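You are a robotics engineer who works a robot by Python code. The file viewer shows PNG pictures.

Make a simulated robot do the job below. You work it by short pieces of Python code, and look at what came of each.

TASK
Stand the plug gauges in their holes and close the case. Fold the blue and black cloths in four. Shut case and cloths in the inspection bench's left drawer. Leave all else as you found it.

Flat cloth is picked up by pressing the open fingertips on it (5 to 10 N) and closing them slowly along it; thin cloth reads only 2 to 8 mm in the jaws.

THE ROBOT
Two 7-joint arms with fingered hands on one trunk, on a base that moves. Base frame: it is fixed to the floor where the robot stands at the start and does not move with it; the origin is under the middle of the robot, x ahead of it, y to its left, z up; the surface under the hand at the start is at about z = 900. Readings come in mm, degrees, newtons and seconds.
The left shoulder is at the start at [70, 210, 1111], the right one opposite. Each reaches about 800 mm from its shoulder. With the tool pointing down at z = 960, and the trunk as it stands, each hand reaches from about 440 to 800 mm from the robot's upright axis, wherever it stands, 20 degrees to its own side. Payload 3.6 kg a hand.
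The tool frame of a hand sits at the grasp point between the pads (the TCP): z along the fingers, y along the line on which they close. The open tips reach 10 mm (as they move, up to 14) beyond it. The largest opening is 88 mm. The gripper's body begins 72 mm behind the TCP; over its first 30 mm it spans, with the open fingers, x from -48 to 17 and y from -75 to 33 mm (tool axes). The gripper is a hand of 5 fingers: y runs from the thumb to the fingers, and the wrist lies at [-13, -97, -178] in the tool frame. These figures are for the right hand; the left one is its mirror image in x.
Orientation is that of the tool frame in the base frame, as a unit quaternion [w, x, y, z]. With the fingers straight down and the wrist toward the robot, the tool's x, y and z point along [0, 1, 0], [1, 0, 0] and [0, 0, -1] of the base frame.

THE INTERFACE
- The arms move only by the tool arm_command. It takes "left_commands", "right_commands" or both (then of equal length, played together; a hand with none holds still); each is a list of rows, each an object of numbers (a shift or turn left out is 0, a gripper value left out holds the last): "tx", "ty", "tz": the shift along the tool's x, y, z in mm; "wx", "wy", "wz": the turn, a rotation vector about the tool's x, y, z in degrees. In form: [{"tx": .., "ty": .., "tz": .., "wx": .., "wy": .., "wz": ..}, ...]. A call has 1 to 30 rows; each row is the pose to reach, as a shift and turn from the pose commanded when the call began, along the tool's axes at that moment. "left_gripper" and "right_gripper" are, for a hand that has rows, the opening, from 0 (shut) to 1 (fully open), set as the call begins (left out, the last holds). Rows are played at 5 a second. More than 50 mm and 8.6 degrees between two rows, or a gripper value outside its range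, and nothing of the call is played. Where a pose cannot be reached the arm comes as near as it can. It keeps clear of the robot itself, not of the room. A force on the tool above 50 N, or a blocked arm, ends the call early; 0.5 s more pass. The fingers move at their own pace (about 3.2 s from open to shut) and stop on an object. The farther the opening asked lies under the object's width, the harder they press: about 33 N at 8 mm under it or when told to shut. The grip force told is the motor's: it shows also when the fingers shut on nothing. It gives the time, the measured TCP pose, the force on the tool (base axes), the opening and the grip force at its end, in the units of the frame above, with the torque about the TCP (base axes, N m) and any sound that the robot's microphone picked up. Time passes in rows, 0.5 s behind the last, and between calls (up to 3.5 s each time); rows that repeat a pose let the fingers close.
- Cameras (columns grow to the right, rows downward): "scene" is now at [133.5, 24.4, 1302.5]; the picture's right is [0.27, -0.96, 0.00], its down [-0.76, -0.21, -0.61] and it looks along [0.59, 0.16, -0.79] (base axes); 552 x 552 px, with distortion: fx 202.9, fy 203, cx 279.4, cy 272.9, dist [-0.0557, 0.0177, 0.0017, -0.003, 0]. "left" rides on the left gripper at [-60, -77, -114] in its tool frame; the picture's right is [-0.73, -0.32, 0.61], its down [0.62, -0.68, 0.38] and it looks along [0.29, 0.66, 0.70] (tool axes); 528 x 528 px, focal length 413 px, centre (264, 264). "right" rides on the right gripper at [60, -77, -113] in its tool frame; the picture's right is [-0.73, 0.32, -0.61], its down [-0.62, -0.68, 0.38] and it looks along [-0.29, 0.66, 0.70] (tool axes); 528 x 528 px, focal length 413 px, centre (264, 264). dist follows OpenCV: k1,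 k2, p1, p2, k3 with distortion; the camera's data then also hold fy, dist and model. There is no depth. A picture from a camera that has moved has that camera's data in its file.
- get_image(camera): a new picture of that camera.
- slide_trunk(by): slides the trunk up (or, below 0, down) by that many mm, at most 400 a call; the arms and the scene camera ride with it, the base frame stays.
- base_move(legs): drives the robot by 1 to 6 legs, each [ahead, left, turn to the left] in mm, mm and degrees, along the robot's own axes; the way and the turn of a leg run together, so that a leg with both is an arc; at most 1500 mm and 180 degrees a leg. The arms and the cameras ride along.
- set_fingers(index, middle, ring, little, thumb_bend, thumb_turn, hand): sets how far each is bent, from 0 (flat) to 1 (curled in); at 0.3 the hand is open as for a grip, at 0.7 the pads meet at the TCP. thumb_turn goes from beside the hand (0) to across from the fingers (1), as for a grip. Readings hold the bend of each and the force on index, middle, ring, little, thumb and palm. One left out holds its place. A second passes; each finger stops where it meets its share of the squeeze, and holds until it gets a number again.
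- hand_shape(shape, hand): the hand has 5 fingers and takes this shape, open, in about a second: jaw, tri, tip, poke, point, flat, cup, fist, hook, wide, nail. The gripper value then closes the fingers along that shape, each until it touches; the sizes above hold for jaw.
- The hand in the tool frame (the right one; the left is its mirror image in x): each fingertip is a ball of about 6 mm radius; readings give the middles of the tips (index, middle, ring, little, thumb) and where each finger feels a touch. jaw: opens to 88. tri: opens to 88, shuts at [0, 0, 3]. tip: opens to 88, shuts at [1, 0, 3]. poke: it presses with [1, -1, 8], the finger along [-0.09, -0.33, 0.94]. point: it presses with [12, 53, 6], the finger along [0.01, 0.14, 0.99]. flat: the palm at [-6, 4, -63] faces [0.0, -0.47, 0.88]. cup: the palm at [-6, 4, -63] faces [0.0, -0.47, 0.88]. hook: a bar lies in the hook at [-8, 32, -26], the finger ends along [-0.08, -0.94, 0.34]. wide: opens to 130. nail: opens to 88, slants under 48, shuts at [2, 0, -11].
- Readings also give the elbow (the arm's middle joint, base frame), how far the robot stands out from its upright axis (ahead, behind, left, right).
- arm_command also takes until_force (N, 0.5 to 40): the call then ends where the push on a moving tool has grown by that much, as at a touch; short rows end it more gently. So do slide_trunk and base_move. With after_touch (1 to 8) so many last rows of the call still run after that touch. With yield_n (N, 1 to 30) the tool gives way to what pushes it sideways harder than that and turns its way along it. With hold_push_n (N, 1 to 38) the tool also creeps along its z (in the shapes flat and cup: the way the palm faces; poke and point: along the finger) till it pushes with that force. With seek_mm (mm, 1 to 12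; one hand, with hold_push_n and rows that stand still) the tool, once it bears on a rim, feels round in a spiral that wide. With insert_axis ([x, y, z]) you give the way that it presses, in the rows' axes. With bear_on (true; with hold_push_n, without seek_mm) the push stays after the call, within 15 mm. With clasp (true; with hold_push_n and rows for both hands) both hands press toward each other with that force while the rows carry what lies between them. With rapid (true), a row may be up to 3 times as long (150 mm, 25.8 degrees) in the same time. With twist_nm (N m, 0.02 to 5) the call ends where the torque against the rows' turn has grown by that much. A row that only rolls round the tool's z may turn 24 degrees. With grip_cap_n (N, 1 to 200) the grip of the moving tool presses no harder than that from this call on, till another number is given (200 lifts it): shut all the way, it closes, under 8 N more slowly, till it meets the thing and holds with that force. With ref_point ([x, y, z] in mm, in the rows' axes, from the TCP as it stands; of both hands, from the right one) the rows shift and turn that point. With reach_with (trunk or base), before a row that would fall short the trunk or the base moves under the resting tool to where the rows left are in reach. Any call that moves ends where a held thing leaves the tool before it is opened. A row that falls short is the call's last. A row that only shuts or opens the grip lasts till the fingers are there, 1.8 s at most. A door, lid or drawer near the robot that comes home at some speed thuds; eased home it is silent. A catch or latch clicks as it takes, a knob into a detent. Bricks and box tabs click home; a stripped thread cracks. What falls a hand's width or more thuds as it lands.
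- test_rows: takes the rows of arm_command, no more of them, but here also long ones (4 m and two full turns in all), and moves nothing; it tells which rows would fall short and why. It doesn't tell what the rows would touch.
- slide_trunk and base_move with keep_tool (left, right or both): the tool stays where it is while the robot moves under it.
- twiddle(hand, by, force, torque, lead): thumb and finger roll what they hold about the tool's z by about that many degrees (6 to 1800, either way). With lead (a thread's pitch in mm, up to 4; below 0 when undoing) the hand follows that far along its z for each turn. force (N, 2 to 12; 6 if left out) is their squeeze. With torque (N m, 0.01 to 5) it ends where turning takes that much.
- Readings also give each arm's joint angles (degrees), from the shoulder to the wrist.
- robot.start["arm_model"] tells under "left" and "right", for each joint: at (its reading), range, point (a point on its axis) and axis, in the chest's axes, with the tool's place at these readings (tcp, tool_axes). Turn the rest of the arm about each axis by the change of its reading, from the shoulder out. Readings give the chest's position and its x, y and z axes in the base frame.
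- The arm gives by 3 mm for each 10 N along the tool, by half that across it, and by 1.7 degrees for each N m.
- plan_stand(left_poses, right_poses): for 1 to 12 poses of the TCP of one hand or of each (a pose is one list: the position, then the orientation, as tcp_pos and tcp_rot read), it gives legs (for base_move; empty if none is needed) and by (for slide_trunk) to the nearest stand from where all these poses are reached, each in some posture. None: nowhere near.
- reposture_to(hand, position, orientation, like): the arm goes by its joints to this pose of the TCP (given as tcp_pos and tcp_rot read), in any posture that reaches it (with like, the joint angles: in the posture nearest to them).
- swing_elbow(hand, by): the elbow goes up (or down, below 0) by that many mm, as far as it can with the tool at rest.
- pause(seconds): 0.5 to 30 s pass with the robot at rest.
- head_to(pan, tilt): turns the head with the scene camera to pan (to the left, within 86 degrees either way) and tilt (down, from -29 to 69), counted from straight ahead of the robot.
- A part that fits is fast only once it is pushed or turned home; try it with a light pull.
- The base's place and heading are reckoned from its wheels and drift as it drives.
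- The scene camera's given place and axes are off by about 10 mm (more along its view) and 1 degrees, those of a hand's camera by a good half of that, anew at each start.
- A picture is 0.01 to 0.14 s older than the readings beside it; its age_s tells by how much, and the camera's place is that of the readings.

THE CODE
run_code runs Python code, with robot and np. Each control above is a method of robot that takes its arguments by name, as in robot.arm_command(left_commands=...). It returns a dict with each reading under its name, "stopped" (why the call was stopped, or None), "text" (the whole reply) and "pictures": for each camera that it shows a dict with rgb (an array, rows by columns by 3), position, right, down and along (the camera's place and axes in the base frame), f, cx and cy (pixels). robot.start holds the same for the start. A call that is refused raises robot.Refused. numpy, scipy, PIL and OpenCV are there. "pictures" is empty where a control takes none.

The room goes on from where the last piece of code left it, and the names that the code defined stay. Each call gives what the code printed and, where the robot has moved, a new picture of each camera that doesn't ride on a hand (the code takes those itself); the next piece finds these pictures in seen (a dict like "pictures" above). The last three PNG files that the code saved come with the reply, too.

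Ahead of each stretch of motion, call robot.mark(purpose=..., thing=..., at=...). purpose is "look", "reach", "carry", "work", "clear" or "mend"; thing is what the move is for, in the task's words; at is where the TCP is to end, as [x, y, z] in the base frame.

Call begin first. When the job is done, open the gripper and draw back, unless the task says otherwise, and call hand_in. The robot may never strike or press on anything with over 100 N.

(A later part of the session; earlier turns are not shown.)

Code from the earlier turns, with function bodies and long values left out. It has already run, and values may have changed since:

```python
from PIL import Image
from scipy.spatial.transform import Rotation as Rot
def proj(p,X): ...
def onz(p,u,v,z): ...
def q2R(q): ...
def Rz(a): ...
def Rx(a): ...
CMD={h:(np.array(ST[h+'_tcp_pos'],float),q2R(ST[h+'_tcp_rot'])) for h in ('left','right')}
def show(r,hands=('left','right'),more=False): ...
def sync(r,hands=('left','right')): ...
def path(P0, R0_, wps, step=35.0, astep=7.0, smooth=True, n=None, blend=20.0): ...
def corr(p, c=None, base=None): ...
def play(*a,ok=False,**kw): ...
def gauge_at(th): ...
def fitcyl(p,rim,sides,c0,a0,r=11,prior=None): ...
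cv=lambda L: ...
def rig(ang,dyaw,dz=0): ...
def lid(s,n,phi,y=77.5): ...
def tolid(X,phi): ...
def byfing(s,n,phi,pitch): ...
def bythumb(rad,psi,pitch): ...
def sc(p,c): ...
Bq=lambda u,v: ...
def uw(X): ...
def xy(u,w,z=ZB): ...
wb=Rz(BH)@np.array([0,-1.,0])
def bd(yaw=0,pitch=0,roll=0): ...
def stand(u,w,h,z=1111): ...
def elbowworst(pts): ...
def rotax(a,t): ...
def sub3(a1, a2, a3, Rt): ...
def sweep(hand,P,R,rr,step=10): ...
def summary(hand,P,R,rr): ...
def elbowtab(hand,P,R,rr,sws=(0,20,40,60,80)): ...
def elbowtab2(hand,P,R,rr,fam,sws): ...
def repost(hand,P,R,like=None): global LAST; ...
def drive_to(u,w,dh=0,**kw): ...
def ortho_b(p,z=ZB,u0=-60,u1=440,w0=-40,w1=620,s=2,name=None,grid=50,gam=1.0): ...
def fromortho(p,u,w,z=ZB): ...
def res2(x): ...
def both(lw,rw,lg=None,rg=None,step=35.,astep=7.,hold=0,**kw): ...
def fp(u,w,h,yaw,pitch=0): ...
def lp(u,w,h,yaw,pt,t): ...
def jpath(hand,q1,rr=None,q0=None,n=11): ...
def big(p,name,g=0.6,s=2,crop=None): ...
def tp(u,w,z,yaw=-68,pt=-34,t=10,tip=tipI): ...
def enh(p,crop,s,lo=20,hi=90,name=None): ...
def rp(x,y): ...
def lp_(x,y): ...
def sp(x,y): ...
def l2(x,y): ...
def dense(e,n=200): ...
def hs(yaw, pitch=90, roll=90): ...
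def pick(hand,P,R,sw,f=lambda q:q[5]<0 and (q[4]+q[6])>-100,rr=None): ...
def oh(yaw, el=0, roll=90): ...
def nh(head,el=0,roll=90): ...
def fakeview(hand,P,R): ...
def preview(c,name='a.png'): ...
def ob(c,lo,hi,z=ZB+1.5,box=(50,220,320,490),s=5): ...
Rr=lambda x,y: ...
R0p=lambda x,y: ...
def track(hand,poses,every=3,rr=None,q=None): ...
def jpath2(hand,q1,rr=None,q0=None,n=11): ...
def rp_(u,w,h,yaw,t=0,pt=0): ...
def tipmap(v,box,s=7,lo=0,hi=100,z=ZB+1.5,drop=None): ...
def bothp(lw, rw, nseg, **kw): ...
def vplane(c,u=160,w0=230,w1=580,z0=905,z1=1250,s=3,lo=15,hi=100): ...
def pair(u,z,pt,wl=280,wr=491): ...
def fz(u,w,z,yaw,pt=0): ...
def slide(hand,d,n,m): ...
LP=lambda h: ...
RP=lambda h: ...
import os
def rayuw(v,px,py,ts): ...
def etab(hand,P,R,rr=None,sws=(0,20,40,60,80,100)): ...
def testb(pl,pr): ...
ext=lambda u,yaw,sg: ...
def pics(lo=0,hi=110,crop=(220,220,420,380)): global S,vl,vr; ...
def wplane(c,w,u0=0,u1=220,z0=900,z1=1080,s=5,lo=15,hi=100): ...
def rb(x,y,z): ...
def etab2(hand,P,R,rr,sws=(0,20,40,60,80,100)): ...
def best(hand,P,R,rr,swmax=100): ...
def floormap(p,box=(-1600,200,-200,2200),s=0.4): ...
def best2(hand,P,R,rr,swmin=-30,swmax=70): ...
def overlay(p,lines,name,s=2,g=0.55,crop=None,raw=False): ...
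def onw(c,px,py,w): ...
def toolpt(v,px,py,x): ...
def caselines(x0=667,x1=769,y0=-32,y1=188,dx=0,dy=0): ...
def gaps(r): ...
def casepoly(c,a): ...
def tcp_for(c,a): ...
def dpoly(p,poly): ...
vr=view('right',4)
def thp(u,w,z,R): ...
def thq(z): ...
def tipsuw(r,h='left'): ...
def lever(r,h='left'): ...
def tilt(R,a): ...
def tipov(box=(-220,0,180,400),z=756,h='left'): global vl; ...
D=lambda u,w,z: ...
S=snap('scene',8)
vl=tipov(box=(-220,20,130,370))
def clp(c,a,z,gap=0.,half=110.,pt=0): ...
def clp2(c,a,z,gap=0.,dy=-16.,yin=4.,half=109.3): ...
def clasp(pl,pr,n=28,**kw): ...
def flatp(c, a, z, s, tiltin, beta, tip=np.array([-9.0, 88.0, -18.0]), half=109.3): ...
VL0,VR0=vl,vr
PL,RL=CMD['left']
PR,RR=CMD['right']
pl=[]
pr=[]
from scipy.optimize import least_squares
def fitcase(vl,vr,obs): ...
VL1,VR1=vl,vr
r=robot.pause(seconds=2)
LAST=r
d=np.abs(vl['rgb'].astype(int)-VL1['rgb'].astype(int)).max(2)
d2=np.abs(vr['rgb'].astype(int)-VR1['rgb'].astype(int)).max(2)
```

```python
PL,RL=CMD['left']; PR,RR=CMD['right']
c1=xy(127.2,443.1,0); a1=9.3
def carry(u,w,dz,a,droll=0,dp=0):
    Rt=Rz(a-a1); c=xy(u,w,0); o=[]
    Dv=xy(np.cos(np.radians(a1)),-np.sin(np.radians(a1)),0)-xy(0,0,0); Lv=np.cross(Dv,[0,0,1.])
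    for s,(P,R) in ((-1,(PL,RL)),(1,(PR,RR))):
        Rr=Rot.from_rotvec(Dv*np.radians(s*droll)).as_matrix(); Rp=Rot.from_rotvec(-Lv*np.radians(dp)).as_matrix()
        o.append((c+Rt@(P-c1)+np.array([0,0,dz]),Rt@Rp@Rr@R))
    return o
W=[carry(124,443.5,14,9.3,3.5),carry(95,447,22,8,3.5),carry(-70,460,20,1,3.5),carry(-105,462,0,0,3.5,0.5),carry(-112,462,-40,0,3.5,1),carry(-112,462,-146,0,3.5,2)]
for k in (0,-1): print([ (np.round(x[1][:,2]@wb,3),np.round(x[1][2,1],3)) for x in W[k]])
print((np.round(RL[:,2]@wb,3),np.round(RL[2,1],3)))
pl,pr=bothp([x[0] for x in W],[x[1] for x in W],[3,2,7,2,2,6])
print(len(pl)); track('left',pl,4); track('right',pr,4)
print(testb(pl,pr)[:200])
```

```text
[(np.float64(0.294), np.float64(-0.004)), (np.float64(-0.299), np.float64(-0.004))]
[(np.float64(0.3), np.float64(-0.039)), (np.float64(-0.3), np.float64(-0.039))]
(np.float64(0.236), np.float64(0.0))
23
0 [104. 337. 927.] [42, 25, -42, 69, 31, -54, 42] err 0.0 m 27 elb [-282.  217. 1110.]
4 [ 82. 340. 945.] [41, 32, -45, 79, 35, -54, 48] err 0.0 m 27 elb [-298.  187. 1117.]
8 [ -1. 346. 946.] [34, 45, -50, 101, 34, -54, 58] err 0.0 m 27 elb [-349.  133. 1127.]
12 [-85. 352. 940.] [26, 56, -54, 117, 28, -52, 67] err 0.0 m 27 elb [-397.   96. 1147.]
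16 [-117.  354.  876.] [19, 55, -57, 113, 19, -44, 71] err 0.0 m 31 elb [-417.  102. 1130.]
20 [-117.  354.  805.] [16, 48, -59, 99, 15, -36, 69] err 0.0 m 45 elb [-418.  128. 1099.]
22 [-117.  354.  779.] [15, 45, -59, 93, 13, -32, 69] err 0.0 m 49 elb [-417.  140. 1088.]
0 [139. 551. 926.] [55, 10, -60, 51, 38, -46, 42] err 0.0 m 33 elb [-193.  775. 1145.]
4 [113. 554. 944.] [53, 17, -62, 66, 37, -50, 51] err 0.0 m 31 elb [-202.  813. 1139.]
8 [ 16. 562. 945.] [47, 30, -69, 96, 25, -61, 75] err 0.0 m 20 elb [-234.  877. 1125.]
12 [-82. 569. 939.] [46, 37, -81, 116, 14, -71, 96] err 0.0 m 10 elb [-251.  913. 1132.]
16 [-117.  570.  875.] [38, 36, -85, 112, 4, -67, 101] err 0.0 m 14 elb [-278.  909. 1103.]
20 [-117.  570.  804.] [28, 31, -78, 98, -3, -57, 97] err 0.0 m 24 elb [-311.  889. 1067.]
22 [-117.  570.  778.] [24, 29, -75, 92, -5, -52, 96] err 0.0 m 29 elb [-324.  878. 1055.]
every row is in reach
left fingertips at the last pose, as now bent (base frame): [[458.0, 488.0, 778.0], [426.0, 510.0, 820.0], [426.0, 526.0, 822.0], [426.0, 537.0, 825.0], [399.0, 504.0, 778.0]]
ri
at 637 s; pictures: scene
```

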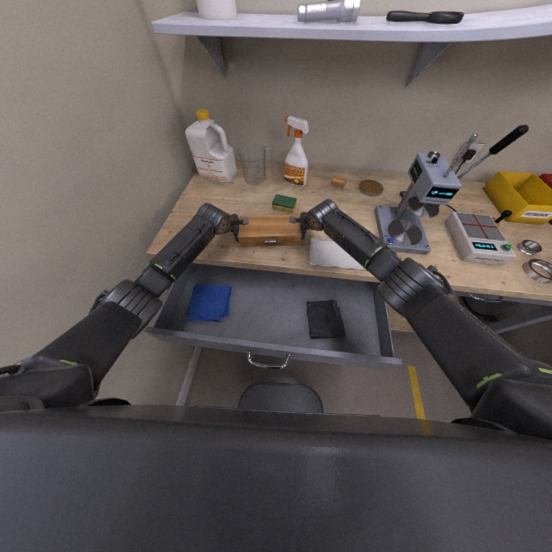

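```python
W0=[carry(127.2,443.1,1,9.3,1.3),carry(127,443.1,3,9.3,2.6),carry(126,443.2,6,9.3,3.5)]
r=clasp([x[0] for x in W0],[x[1] for x in W0],n=36)
okk=(not r['stopped']) and r['left_contact_force'][2]+r['right_contact_force'][2]<-12 and min(r['left_finger forces'][4],r['right_finger forces'][4])>8
print('ok',okk)
if okk:
    # keep the rows as shifts from where the hands are now
    off=[CMD['left'][0]-W0[-1][0][0],CMD['right'][0]-W0[-1][1][0]]
    W=[carry(105,446,16,8.5,3.5),carry(-70,460,15,1.5,3.5),carry(-104,462,-4,0,3.5,0.5),carry(-112,462,-45,0,3.5,1),carry(-112,462,-146,0,3.5,2)]
    pl,pr=bothp([(x[0][0]+off[0],x[0][1]) for x in W],[(x[1][0]+off[1],x[1][1]) for x in W],[2,8,2,2,6])
    r=clasp(pl,pr,n=36,more=True)
pics(crop=(170,230,380,370))
```

```text
t 637.8 stopped: None
  left P [645.9 473.3 931.3] z [0.009, -0.283, -0.959] y [0.999, 0.041, -0.003] F [2.3, 35.9, -5.3] gap 51.0 grip 11.4 ff [27.4, 0.0, 0.0, 0.1, 7.9, 0.1]
  right P [634.8 257.8 929.4] z [0.033, 0.282, -0.959] y [0.99, -0.141, -0.008] F [-2.7, -35.9, -8.1] gap 50.2 grip 5.4 ff [25.9, 0.0, 0.0, 0.0, 9.0, 0.0]
  extra {'left_touch': [[0.8, 38.9, 7.9], None, None, None, [6.1, -26.7, 2.7]], 'right_touch': [[-1.9, 37.8, 7.2], None, None, None, [-5.0, -26.8, 2.6]], "left joints allow a turn about the tool's z of": [70.0, -80.0], "right joints allow a turn about the tool's z of": [50.0, -20.0], 'stops so far': 1}
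[[140.5, 326.5, 927.5], [77.0, 335.2, 927.0]] [[175.6, 550.9, 924.8], [113.7, 561.5, 926.0]]
ok False
at 638 s; pictures: scene, s.png, lr2.png
```

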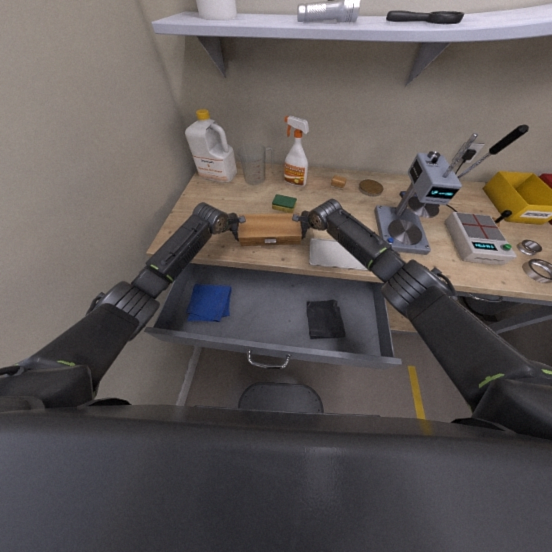

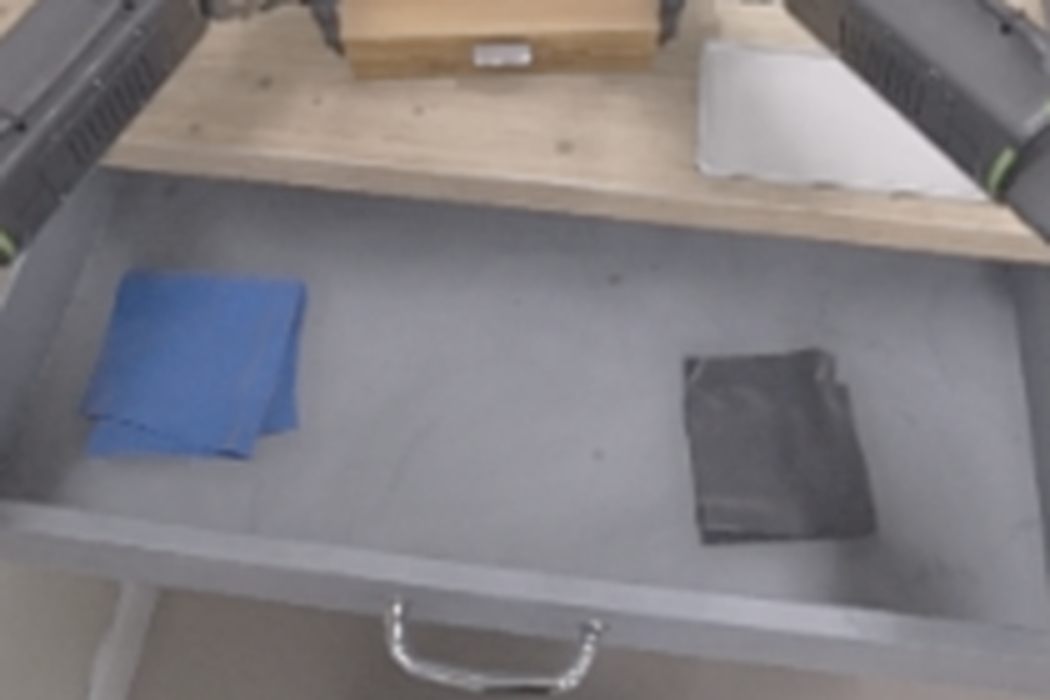

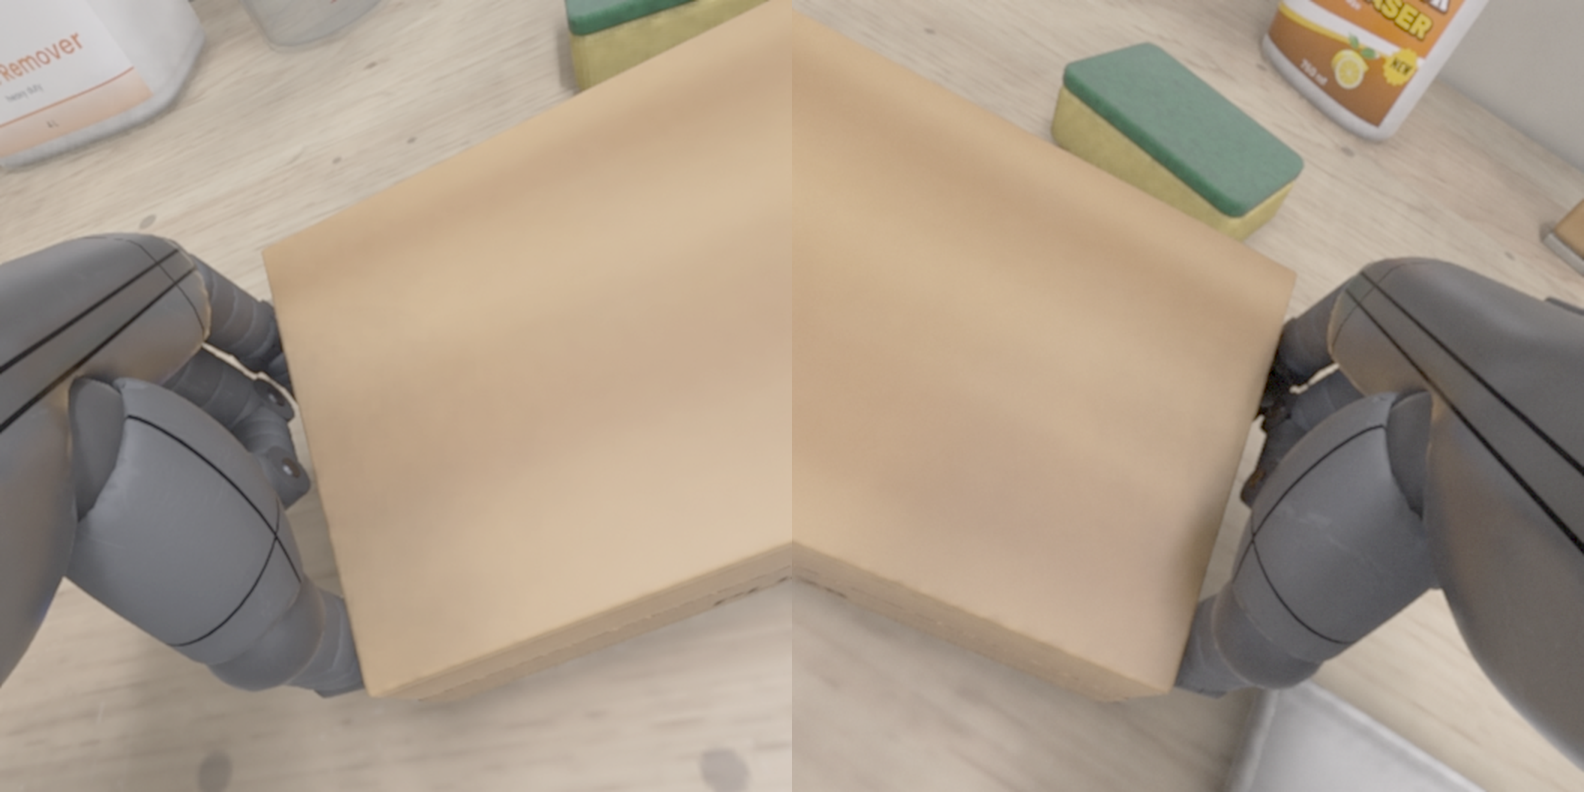

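```python
fitcase(vl,vr,dict(BL=(262,252),FL=(370,696),FLb=(420,701),BR=(1297,274),FR=(1168,693),FRb=(1120,702)))
print(LAST['left_fingertips'],LAST['right_fingertips'],LAST['left_bend'],LAST['right_bend'],LAST['left_ft_torque'],LAST['right_ft_torque'])
big(S,'s.png',0.55,10,(220,195,320,260))
```

```text
fit [131.1 441.9 913.5   9.3  -8.9  -2.4] rms 11.9 FLb [ 65.9 341.7 907.5] FRb [100.7 557.3 904. ]
[[2.8, 37.4, 3.0], [6.7, -3.1, -43.5], [21.8, -5.3, -48.4], [30.4, -6.5, -54.6], [10.2, -26.2, 1.6]] [[-3.9, 36.1, 3.4], [-7.2, -3.4, -41.7], [-20.7, -6.1, -48.5], [-31.2, -7.3, -54.1], [-9.6, -26.4, 0.9]] [0.42, 0.95, 0.97, 0.98, 0.49, 1.0] [0.42, 0.95, 0.97, 0.98, 0.5, 1.0] [0.19, 0.24, 0.79] [-0.1, 0.15, -0.77]
at 638 s; pictures: s.png
```

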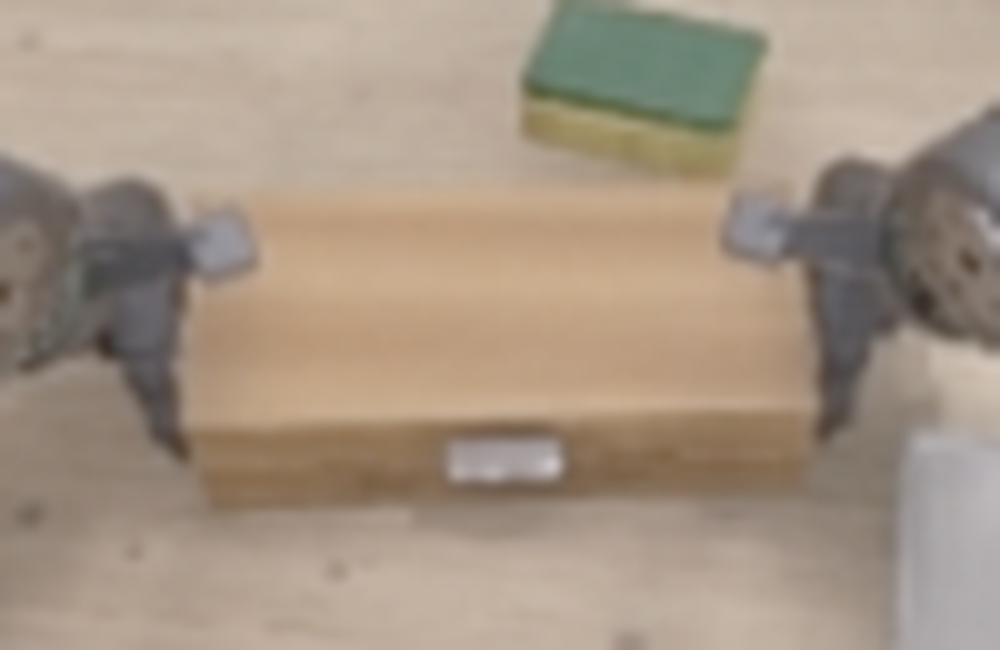

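```python
robot.mark(purpose='mend',thing='case',at=[float(v) for v in xy(80,552,916)])
PL,RL=CMD['left']; PR,RR=CMD['right']; c1=xy(127.5,443.0,0); a1=9.3
W=[carry(118,443,0,8),carry(88,443,0,3),carry(78,443,-8,1),carry(77,443,-14,1)]
pl,pr=bothp([x[0] for x in W],[x[1] for x in W],[1,2,2,2])
r=clasp(pl,pr,n=34,more=True)
pics(crop=(200,195,340,280))
```

```text
t 640.1 stopped: None
  left P [612.8 482.8 920. ] z [-0.041, -0.28, -0.959] y [0.994, -0.107, -0.012] F [7.5, 32.2, -1.7] gap 49.3 grip 2.3 ff [23.6, 0.0, 0.0, 0.0, 8.6, 0.1]
   q [36.1, 29.9, -39.8, 77.2, 37.5, -52.7, 35.4] elbow [267.0, 702.0, 1102.0] tips [[3.1, 36.1, 2.5], [6.7, -2.4, -43.5], [20.4, -5.7, -49.9], [30.9, -7.1, -55.0], [9.6, -26.2, 1.0]] bend [0.42, 0.97, 0.98, 0.99, 0.51, 1.0] T [0.2, 0.41, 0.62]
  right P [569.2 271.9 919.9] z [0.068, 0.27, -0.96] y [0.958, -0.285, -0.013] F [-4.6, -34.2, -0.8] gap 50.1 grip 2.8 ff [24.9, 0.0, 0.1, 0.1, 9.2, 0.1]
   q [43.6, 17.1, -57.6, 76.9, 20.0, -59.4, 66.1] elbow [212.0, 79.0, 1104.0] tips [[-3.1, 37.4, 3.5], [-7.2, -3.4, -41.7], [-20.7, -6.1, -48.5], [-31.2, -5.3, -53.5], [-10.1, -23.9, 1.2]] bend [0.41, 0.95, 0.97, 0.98, 0.51, 1.0] T [0.04, 0.3, -0.64]
  extra {'left_touch': [[1.1, 37.4, 6.8], None, None, None, [4.1, -26.6, 3.0]], 'right_touch': [[-1.1, 39.9, 7.0], None, None, None, [-6.6, -24.8, 2.3]], "left joints allow a turn about the tool's z of": [70.0, -50.0], "right joints allow a turn about the tool's z of": [80.0, -40.0], 'stops so far': 1}
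[[106.0, 329.3, 916.3], [43.3, 329.3, 916.6]] [[109.4, 555.6, 915.2], [47.7, 558.3, 916.2]]
at 640 s; pictures: scene, s.png, lr2.png
```

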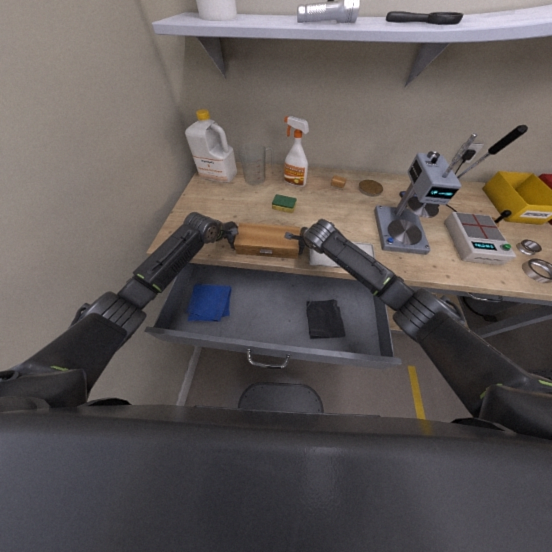

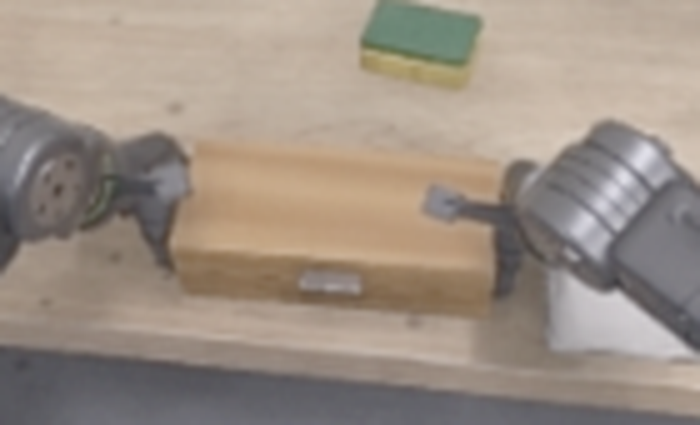

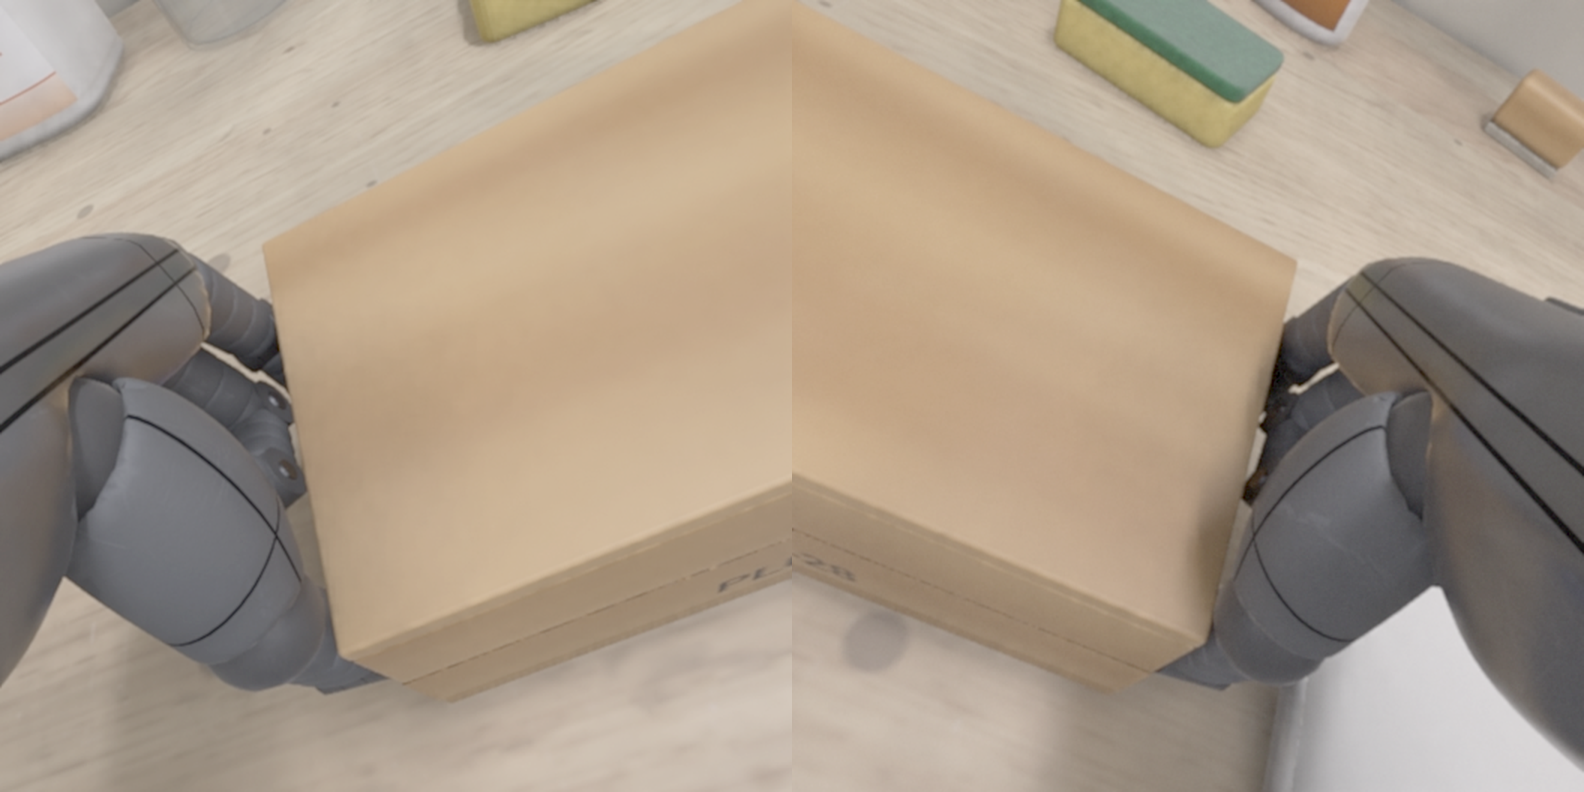

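```python
PL,RL=CMD['left']; PR,RR=CMD['right']
r=play(left=[(PL+D(0,-d,z),RL) for d,z in ((2,-2),(9,-2),(17,0),(24,8),(30,32),(35,58),(37,72))],right=[(PR+D(0,d,z),RR) for d,z in ((2,-2),(9,-2),(17,0),(23,9),(28,33),(32,58),(34,72))],ok=True); sync(r)
print(r['stopped'])
pics(crop=(200,195,340,280)); VL2,VR2=vl,vr
```

```text
t 642.0 stopped: stopped in row 7 (left hand): the held thing left the tool; the commanded pose is now the measured one
  left P [616.4 504.5 978.9] z [-0.038, -0.296, -0.954] y [0.991, -0.134, 0.002] F [0.2, 0.4, 0.8] gap 49.4 grip 0.1 ff [0.1, 0.0, 0.0, 0.0, 0.0, 0.0]
  right P [561.5 254.2 979. ] z [0.073, 0.288, -0.955] y [0.967, -0.255, -0.003] F [-0.3, -0.9, 0.2] gap 48.1 grip 0.1 ff [0.1, 0.0, 0.0, 0.0, 0.0, 0.0]
  extra {"left joints allow a turn about the tool's z of": [80.0, -100.0], "right joints allow a turn about the tool's z of": [90.0, -110.0], 'stops so far': 1, 'stopped in row 7 (left hand)': 'the held thing left the tool; the commanded pose is now the measured one'}
stopped in row 7 (left hand): the held thing left the tool; the commanded pose is now the measured one
at 642 s; pictures: scene, s.png, lr2.png
```

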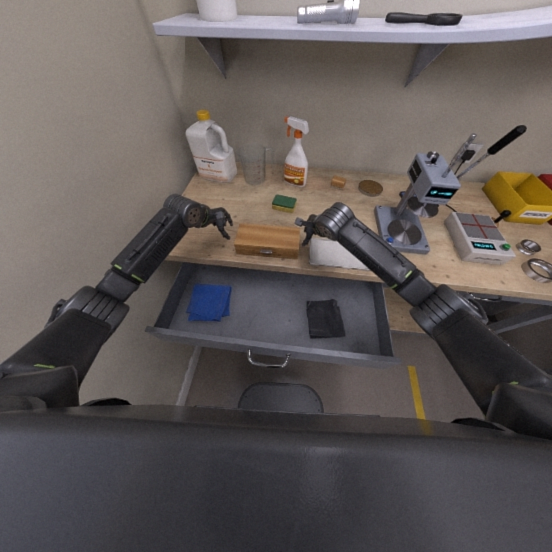

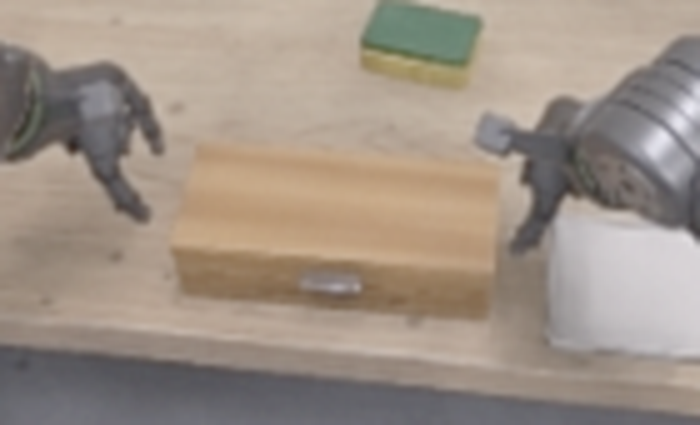

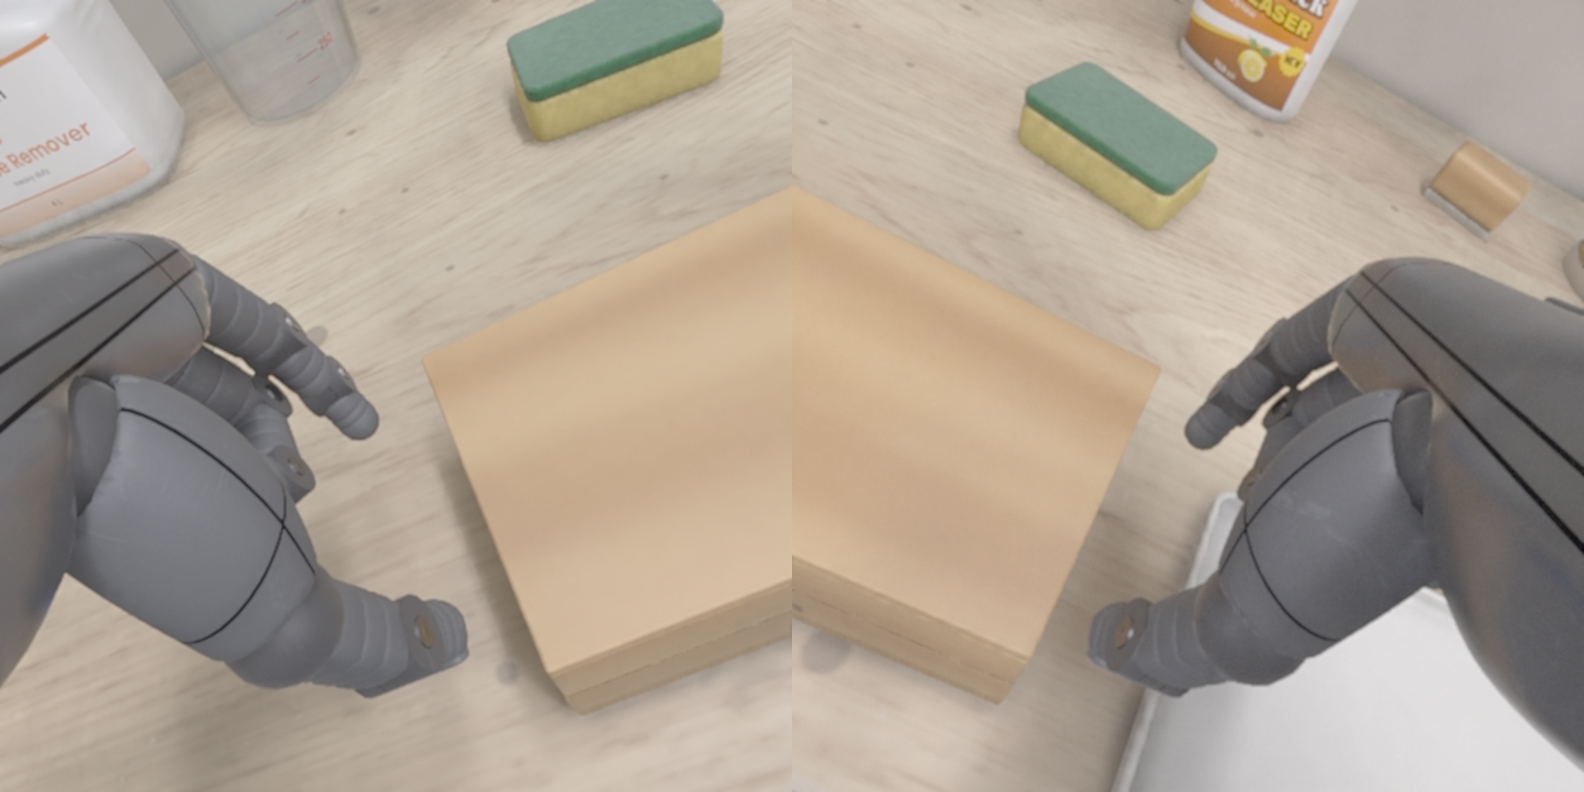

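```python
Lc=corr(vl); Rc=corr(vr); K={}
for nm,c,px in (('BL',Lc,(422,359)),('FL',Lc,(550,676)),('BR',Rc,(1161-792,370)),('FR',Rc,(1030-792,660))):
    K[nm]=uw(onz(c,px[0]/1.5,px[1]/1.5,960))[:2]
EL=(K['BL']+K['FL'])/2; ER=(K['BR']+K['FR'])/2; cC=(EL+ER)/2; aC=np.degrees(np.arctan2((ER-EL)[0],(ER-EL)[1])); print(cC,aC,np.linalg.norm(ER-EL),K)
robot.mark(purpose='reach',thing='case',at=[float(v) for v in xy(60,560,1000)])
r=robot.hand_shape(shape='flat',hand='left'); r=robot.hand_shape(shape='flat',hand='right'); LAST=r; show(r,more=True)
pics(crop=(180,170,380,300))
```

```text
[ 77.2 442.8] 0.531763187099007 219.04342586664924 {'BL': array([125.7, 332.5]), 'FL': array([ 26.6, 334. ]), 'BR': array([127.1, 551.7]), 'FR': array([ 29.2, 552.9])}
t 643.8 stopped: None
  left P [616.3 504.6 979.3] z [-0.04, -0.297, -0.954] y [0.991, -0.134, 0.001] F [0.3, 0.4, 0.7] gap 0.0 grip 0.1 ff [0.1, 0.0, 0.1, 0.0, 0.0, 0.1]
   q [38.8, 35.0, -37.1, 83.3, 44.5, -58.4, 32.7] elbow [272.0, 726.0, 1122.0] tips [[-11.0, 81.0, -20.6], [8.4, 89.5, -15.9], [27.6, 81.9, -19.8], [46.3, 62.7, -29.1], [-33.8, 48.3, -40.5]] bend [0.0, 0.0, 0.01, 0.0, 0.32, 0.0] T [0.0, 0.17, -0.04]
  right P [561.7 254.2 979.2] z [0.073, 0.288, -0.955] y [0.967, -0.255, -0.003] F [-0.2, -1.1, 0.3] gap 80.6 grip 0.0 ff [0.1, 0.0, 0.0, 0.0, 0.0, 0.0]
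   q [45.6, 22.7, -54.4, 87.2, 26.1, -65.6, 62.9] elbow [210.0, 49.0, 1118.0] tips [[9.2, 76.5, -17.3], [-8.8, 86.6, -13.4], [-26.7, 74.8, -13.2], [-47.0, 53.3, -21.8], [40.8, 43.8, -38.2]] bend [0.05, 0.02, 0.08, 0.19, 0.33, 0.17] T [0.14, 0.02, 0.05]
  extra {'stops so far': 1}
at 644 s; pictures: scene, s.png, lr2.png
```

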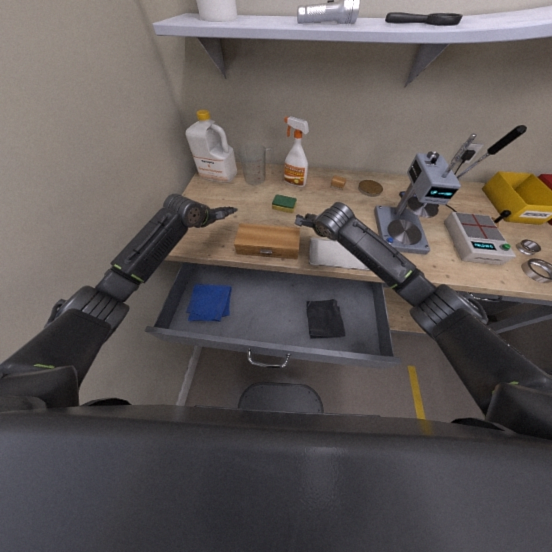

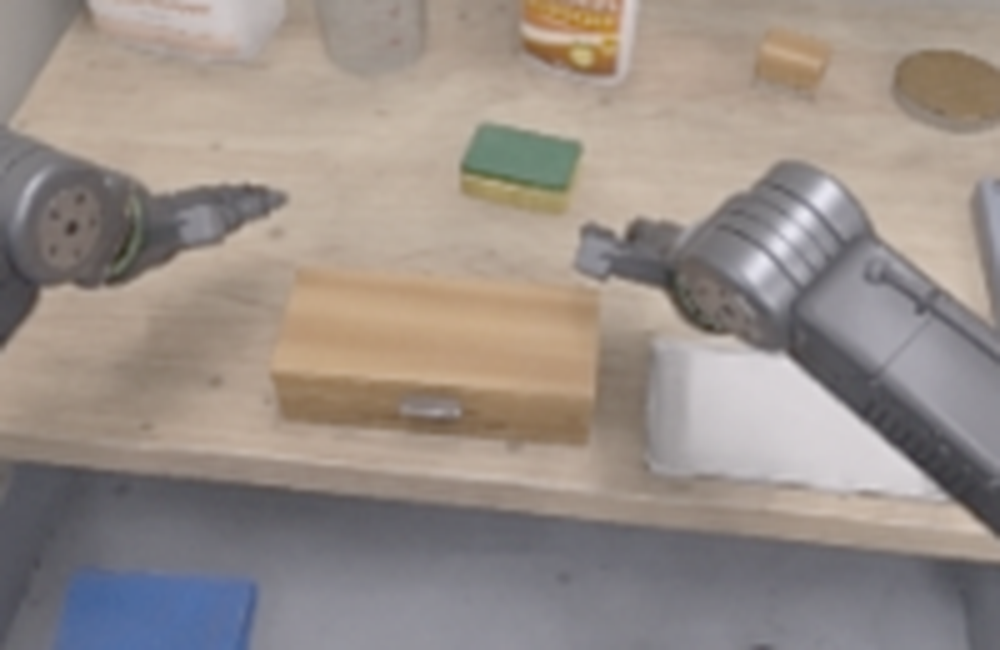

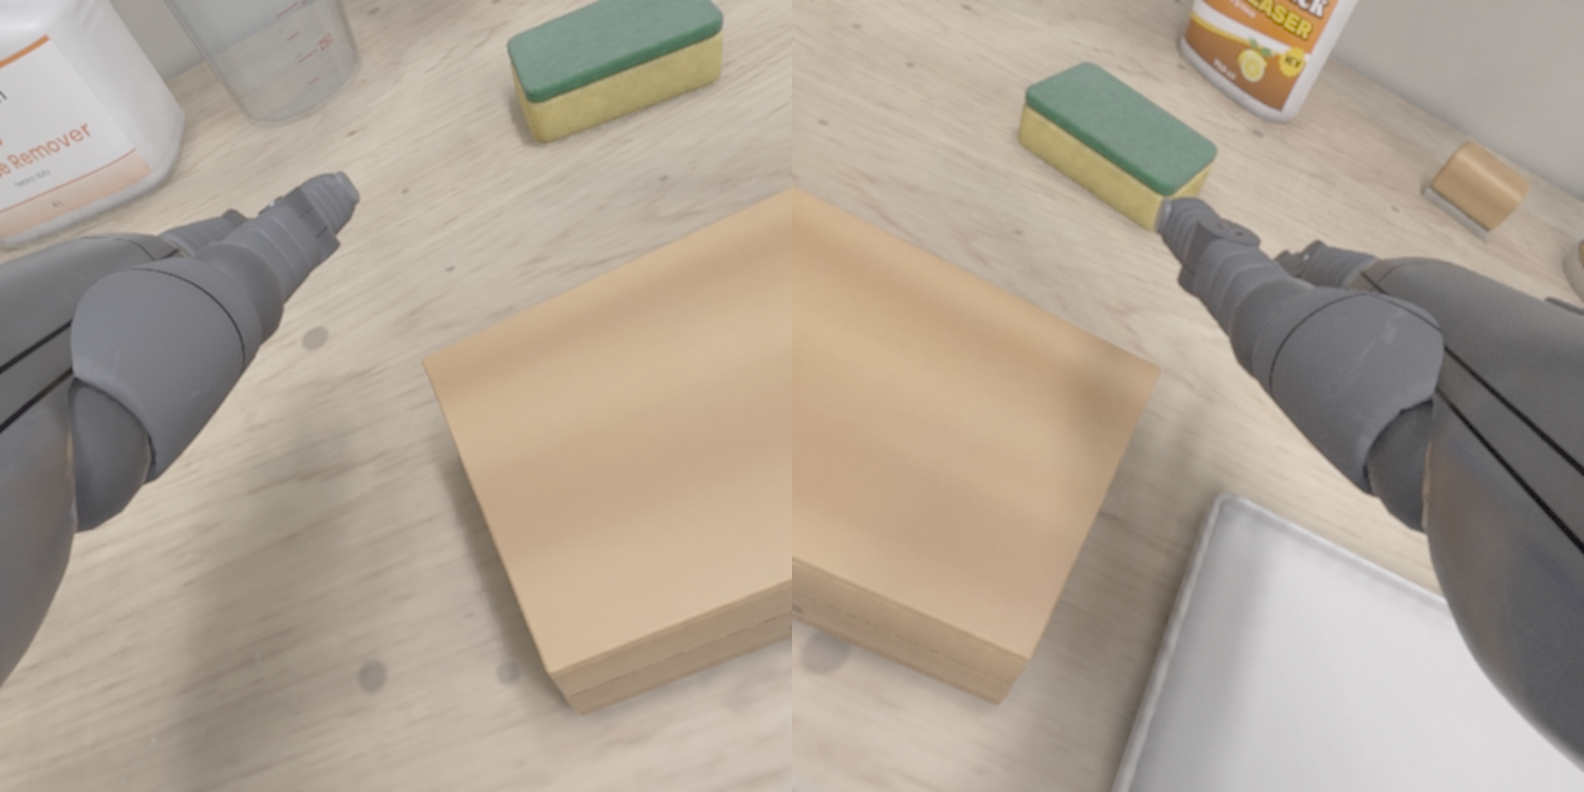

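```python
TIPM=np.array([-8.4,89.5,-15.9])   # right hand's middle tip
FT=np.array([[11,81,-20.6],[-8.4,89.5,-15.9],[-27.6,81.9,-19.8],[-46.3,62.7,-29.1],[33.8,48.3,-40.5]])
def fl(c,a,z,s,tin,beta,gap=0,f=0):
    Dv=np.array([np.cos(np.radians(a)),-np.sin(np.radians(a))])
    return flatp(np.array(c)+f*Dv,a,z,s,tin,beta,TIPM,109.4+gap)
def ftips(P,R,s): return np.round([uw(P+R@(t*np.array([s,1,1]))) for t in FT],1)
print(ftips(*fl(cC,aC,910.5,1,14,15),1)); print(ftips(*fl(cC,aC,910.5,-1,14,20),-1))
for beta in (10,15,20,25):
    print('beta',beta)
    for c,a,z in ((cC,aC,910.5),((-100,460),0,930),((-115,462),0,757)):
        print('   ',etab2('left',*fl(c,a,z,-1,14,beta,0,8),LAST,(40,60,80,100,120)),'|',etab2('right',*fl(c,a,z,1,14,beta,0,8),LAST,(40,60,80,100,120)))
```

```text
[[ 94.6 560.5 924.6]
 [ 78.2 558.2 910.5]
 [ 57.5 560.3 913.6]
 [ 34.1 564.9 928.9]
 [107.2 571.7 965.8]]
[[ 91.1 324.8 926. ]
 [ 76.1 327.4 910.5]
 [ 55.2 325.7 911.8]
 [ 30.4 321.5 925. ]
 [ 99.9 313.4 968.1]]
beta 10
       -     60:n  8 80:n 16 100:n 23 120:n  7 |  40:n 12 60:n 22 80:n 33 100:n 42 120:n 14
       -     60:n  9 80:n 25 100:n 37 120:n 10 |  40:n  5 60:n 20 80:n 16 100:n  6 120:p 13
     40:n 10 60:n 23 80:n 36 100:n 49 120:n 17 |  40:n 28 60:n 41 80:n 33 100:n 14 120:n 14
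beta 15
     40:n  3 60:n 13 80:n 22 100:n 30 120:n  6 |  40:n 15 60:n 26 80:n 38 100:n 43 120:n 18
       -     60:n 13 80:n 29 100:n 33 120:n  9 |  40:n  8 60:n 23 80:n 12 100:p 25 120:n 12
     40:n 14 60:n 27 80:n 41 100:n 52 120:n 14 |  40:n 33 60:n 42 80:n 24 100:p 17 120:n 13
beta 20
     40:n  7 60:n 17 80:n 28 100:n 32 120:n  5 |  40:n 19 60:n 30 80:n 42 100:n 42 120:n 21
     40:n  0 60:n 17 80:n 30 100:n 30 120:n  8 |  40:n 12 60:n 22 80:n  7 100:p 22 120:n 11
     40:n 18 60:n 32 80:n 46 100:n 54 120:n  3 |  40:n 38 60:n 38 80:n 13 100:n 15 120:n 12
beta 25
     40:n 11 60:n 22 80:n 34 100:n 33 120:n  3 |  40:n 23 60:n 34 80:n 47 100:n 42 120:n 20
     40:n  4 60:n 21 80:n 27 100:n 27 120:n  7 |  40:n 16 60:n 20 80:n  3 100:n  7 120:n 10
     40:n 22 60:n 36 80:n 50 100:n 53 120:p  3 |  40:n 43 60:n 33 80:p  2 100:n 29 120:n 11
at 644 s; pictures: none, as the robot has not moved
```

```python
BE=20; TI=14
def tippath(h,wps,**kw):
    s=1 if h=='right' else -1; tp=TIPM*np.array([s,1,1]); P,R=CMD[h]
    ps=path(P+R@tp,R,[(p+r@tp,r) for p,r in wps],**kw); return [(p-r@tp,r) for p,r in ps]
H=[fl(cC,aC,972,s,TI,BE,16,9) for s in (-1,1)]; G=[fl(cC,aC,925,s,TI,BE,9,9) for s in (-1,1)]
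n=max(len(tippath(h,[H[i],G[i]],step=22,astep=7.5)) for i,h in enumerate(('left','right')))
pl=tippath('left',[H[0],G[0]],step=22,astep=7.5,n=n); pr=tippath('right',[H[1],G[1]],step=22,astep=7.5,n=n)
print(n); ql=track('left',pl,3); qr=track('right',pr,3)
for i in range(0,n,3): print(ftips(*pl[i],-1)[[1,3,4]].tolist(),ftips(*pr[i],1)[[1,3,4]].tolist())
print(testb(pl,pr)[:300])
print('wrists',uw(pl[-1][0]+pl[-1][1]@np.array([13,-97,-178.])),uw(pr[-1][0]+pr[-1][1]@np.array([-13,-97,-178.])))
```

```text
16
0 [ 67. 318. 982.] [41, 36, -40, 83, 47, -59, 37] err 0.0 m 22 elb [-309.  166. 1129.]
3 [  57.  339. 1002.] [49, 40, -50, 82, 61, -61, 57] err 0.0 m 20 elb [-295.  151. 1161.]
6 [  55.  352. 1022.] [57, 43, -61, 79, 77, -60, 71] err 0.0 m 21 elb [-284.  141. 1192.]
9 [  58.  355. 1040.] [62, 44, -67, 74, 93, -59, 81] err 0.0 m 22 elb [-278.  137. 1209.]
12 [  64.  349. 1052.] [63, 44, -68, 69, 107, -59, 90] err 0.0 m 22 elb [-279.  136. 1211.]
15 [  65.  356. 1006.] [58, 41, -67, 64, 107, -56, 85] err 0.0 m 25 elb [-277.  151. 1188.]
0 [ 66. 565. 982.] [49, 24, -58, 87, 29, -65, 68] err 0.0 m 16 elb [-222.  848. 1129.]
3 [  56.  545. 1002.] [58, 26, -68, 86, 45, -63, 89] err 0.0 m 18 elb [-201.  859. 1167.]
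6 [  55.  533. 1022.] [63, 28, -73, 84, 60, -59, 104] err 0.0 m 22 elb [-192.  867. 1190.]
9 [  59.  530. 1040.] [64, 30, -72, 83, 72, -55, 115] err 0.0 m 26 elb [-194.  876. 1193.]
12 [  66.  536. 1052.] [60, 32, -68, 82, 81, -51, 124] err 0.0 m 30 elb [-203.  886. 1184.]
15 [  66.  530. 1006.] [56, 29, -68, 76, 80, -47, 121] err 0.0 m 34 elb [-209.  872. 1161.]
[[154.4, 294.4, 990.9], [123.1, 257.7, 991.6], [118.5, 330.3, 1029.8]] [[154.4, 585.9, 990.5], [124.4, 623.7, 991.5], [117.6, 551.2, 1029.6]]
[[137.2, 298.6, 986.2], [99.1, 269.0, 986.2], [117.6, 329.6, 1038.5]] [[137.8, 583.0, 986.0], [100.7, 613.8, 986.0], [117.4, 552.7, 1038.4]]
[[120.1, 302.8, 981.6], [76.9, 281.4, 983.8], [117.1, 322.9, 1042.1]] [[121.3, 580.1, 981.4], [78.7, 602.6, 983.6], [117.9, 560.1, 1042.0]]
[[102.9, 306.9, 976.9], [57.1, 293.7, 984.0], [115.0, 311.6, 1039.5]] [[104.8, 577.2, 976.8], [59.2, 591.4, 983.9], [116.7, 572.2, 1039.4]]
[[85.8, 311.1, 972.2], [40.1, 304.9, 986.3], [109.2, 298.0, 1030.2]] [[88.2, 574.2, 972.2], [42.6, 581.3, 986.3], [111.8, 586.9, 1030.3]]
[[85.0, 318.3, 925.0], [39.3, 312.5, 939.5], [108.8, 304.3, 982.6]] [[87.3, 567.1, 925.0], [41.8, 573.8, 939.5], [111.4, 580.7, 982.6]]
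every row is in reach
left fingertips at the last pose, as now bent (base frame): [[645.0, 496.0, 940.0], [630.0, 496.0, 925.0], [611.0, 502.0, 927.0], [588.0, 512.0, 940.0], [657.0, 504.0, 983.0]]
right fingertips at the last pose, as now bent (base frame): [[593.0, 252.0, 943.0], [580.0, 257.0, 92
wrists [   4.3  207.3 1130.5] [   8.7  679.6 1130.5]
at 644 s; pictures: scene
```

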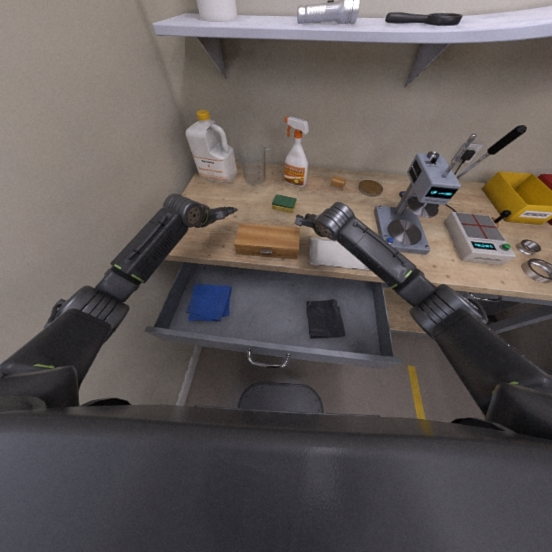

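```python
robot.mark(purpose='reach',thing='case',at=[float(v) for v in G[1][0]])
r=play(left=pl,right=pr,more=True); print(uw(r['left_elbow']),uw(r['right_elbow']))
def alltips(r,h): return np.round([uw(np.array(r[h+'_tcp_pos'])+q2R(r[h+'_tcp_rot'])@np.array(t)) for t in r[h+'_fingertips'][:4]],1).tolist()
print(alltips(r,'left'),alltips(r,'right'))
pics(crop=(180,170,380,300))
```

```text
t 647.8 stopped: None
  left P [ 602.6  464.2 1006.1] z [-0.118, -0.967, -0.225] y [0.372, 0.167, -0.913] F [-0.9, 2.4, 3.0] gap 0.0 grip 0.1 ff [0.0, 0.0, 0.0, 0.0, 0.0, 0.0]
   q [46.6, 34.5, -41.8, 65.1, 88.1, -67.8, 87.5] elbow [296.0, 719.0, 1145.0] tips [[-11.0, 81.0, -20.6], [8.4, 89.5, -15.9], [27.6, 81.9, -19.8], [46.1, 64.8, -29.9], [-33.8, 48.3, -40.5]] bend [0.0, 0.0, 0.0, 0.0, 0.32, 0.0] T [0.21, 0.15, 0.05]
  right P [ 567.7  293.2 1005.8] z [0.275, 0.935, -0.225] y [0.274, -0.3, -0.914] F [-2.2, 1.9, 2.8] gap 0.0 grip 0.1 ff [0.0, 0.1, 0.0, 0.0, 0.0, 0.1]
   q [41.2, 19.6, -39.9, 77.1, 63.0, -63.8, 113.9] elbow [202.0, 62.0, 1103.0] tips [[9.6, 81.7, -20.8], [-9.1, 89.1, -15.7], [-27.0, 82.2, -19.3], [-46.3, 63.1, -30.2], [34.3, 48.2, -39.8]] bend [0.0, 0.0, 0.0, 0.0, 0.7, 0.0] T [-0.38, 0.15, -0.33]
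  extra {"left joints allow a turn about the tool's z of": [110.0, -30.0], "right joints allow a turn about the tool's z of": [50.0, -60.0], 'stops so far': 1}
[-289.2  171.5 1145. ] [-242.2  833.5 1103. ]
[[99.4, 316.1, 940.5], [84.4, 318.7, 925.1], [63.5, 316.9, 926.4], [39.6, 311.4, 938.0]] [[101.0, 569.6, 939.1], [86.2, 566.6, 924.8], [66.8, 568.6, 925.9], [41.5, 574.9, 939.3]]
at 648 s; pictures: scene, s.png, lr2.png
```

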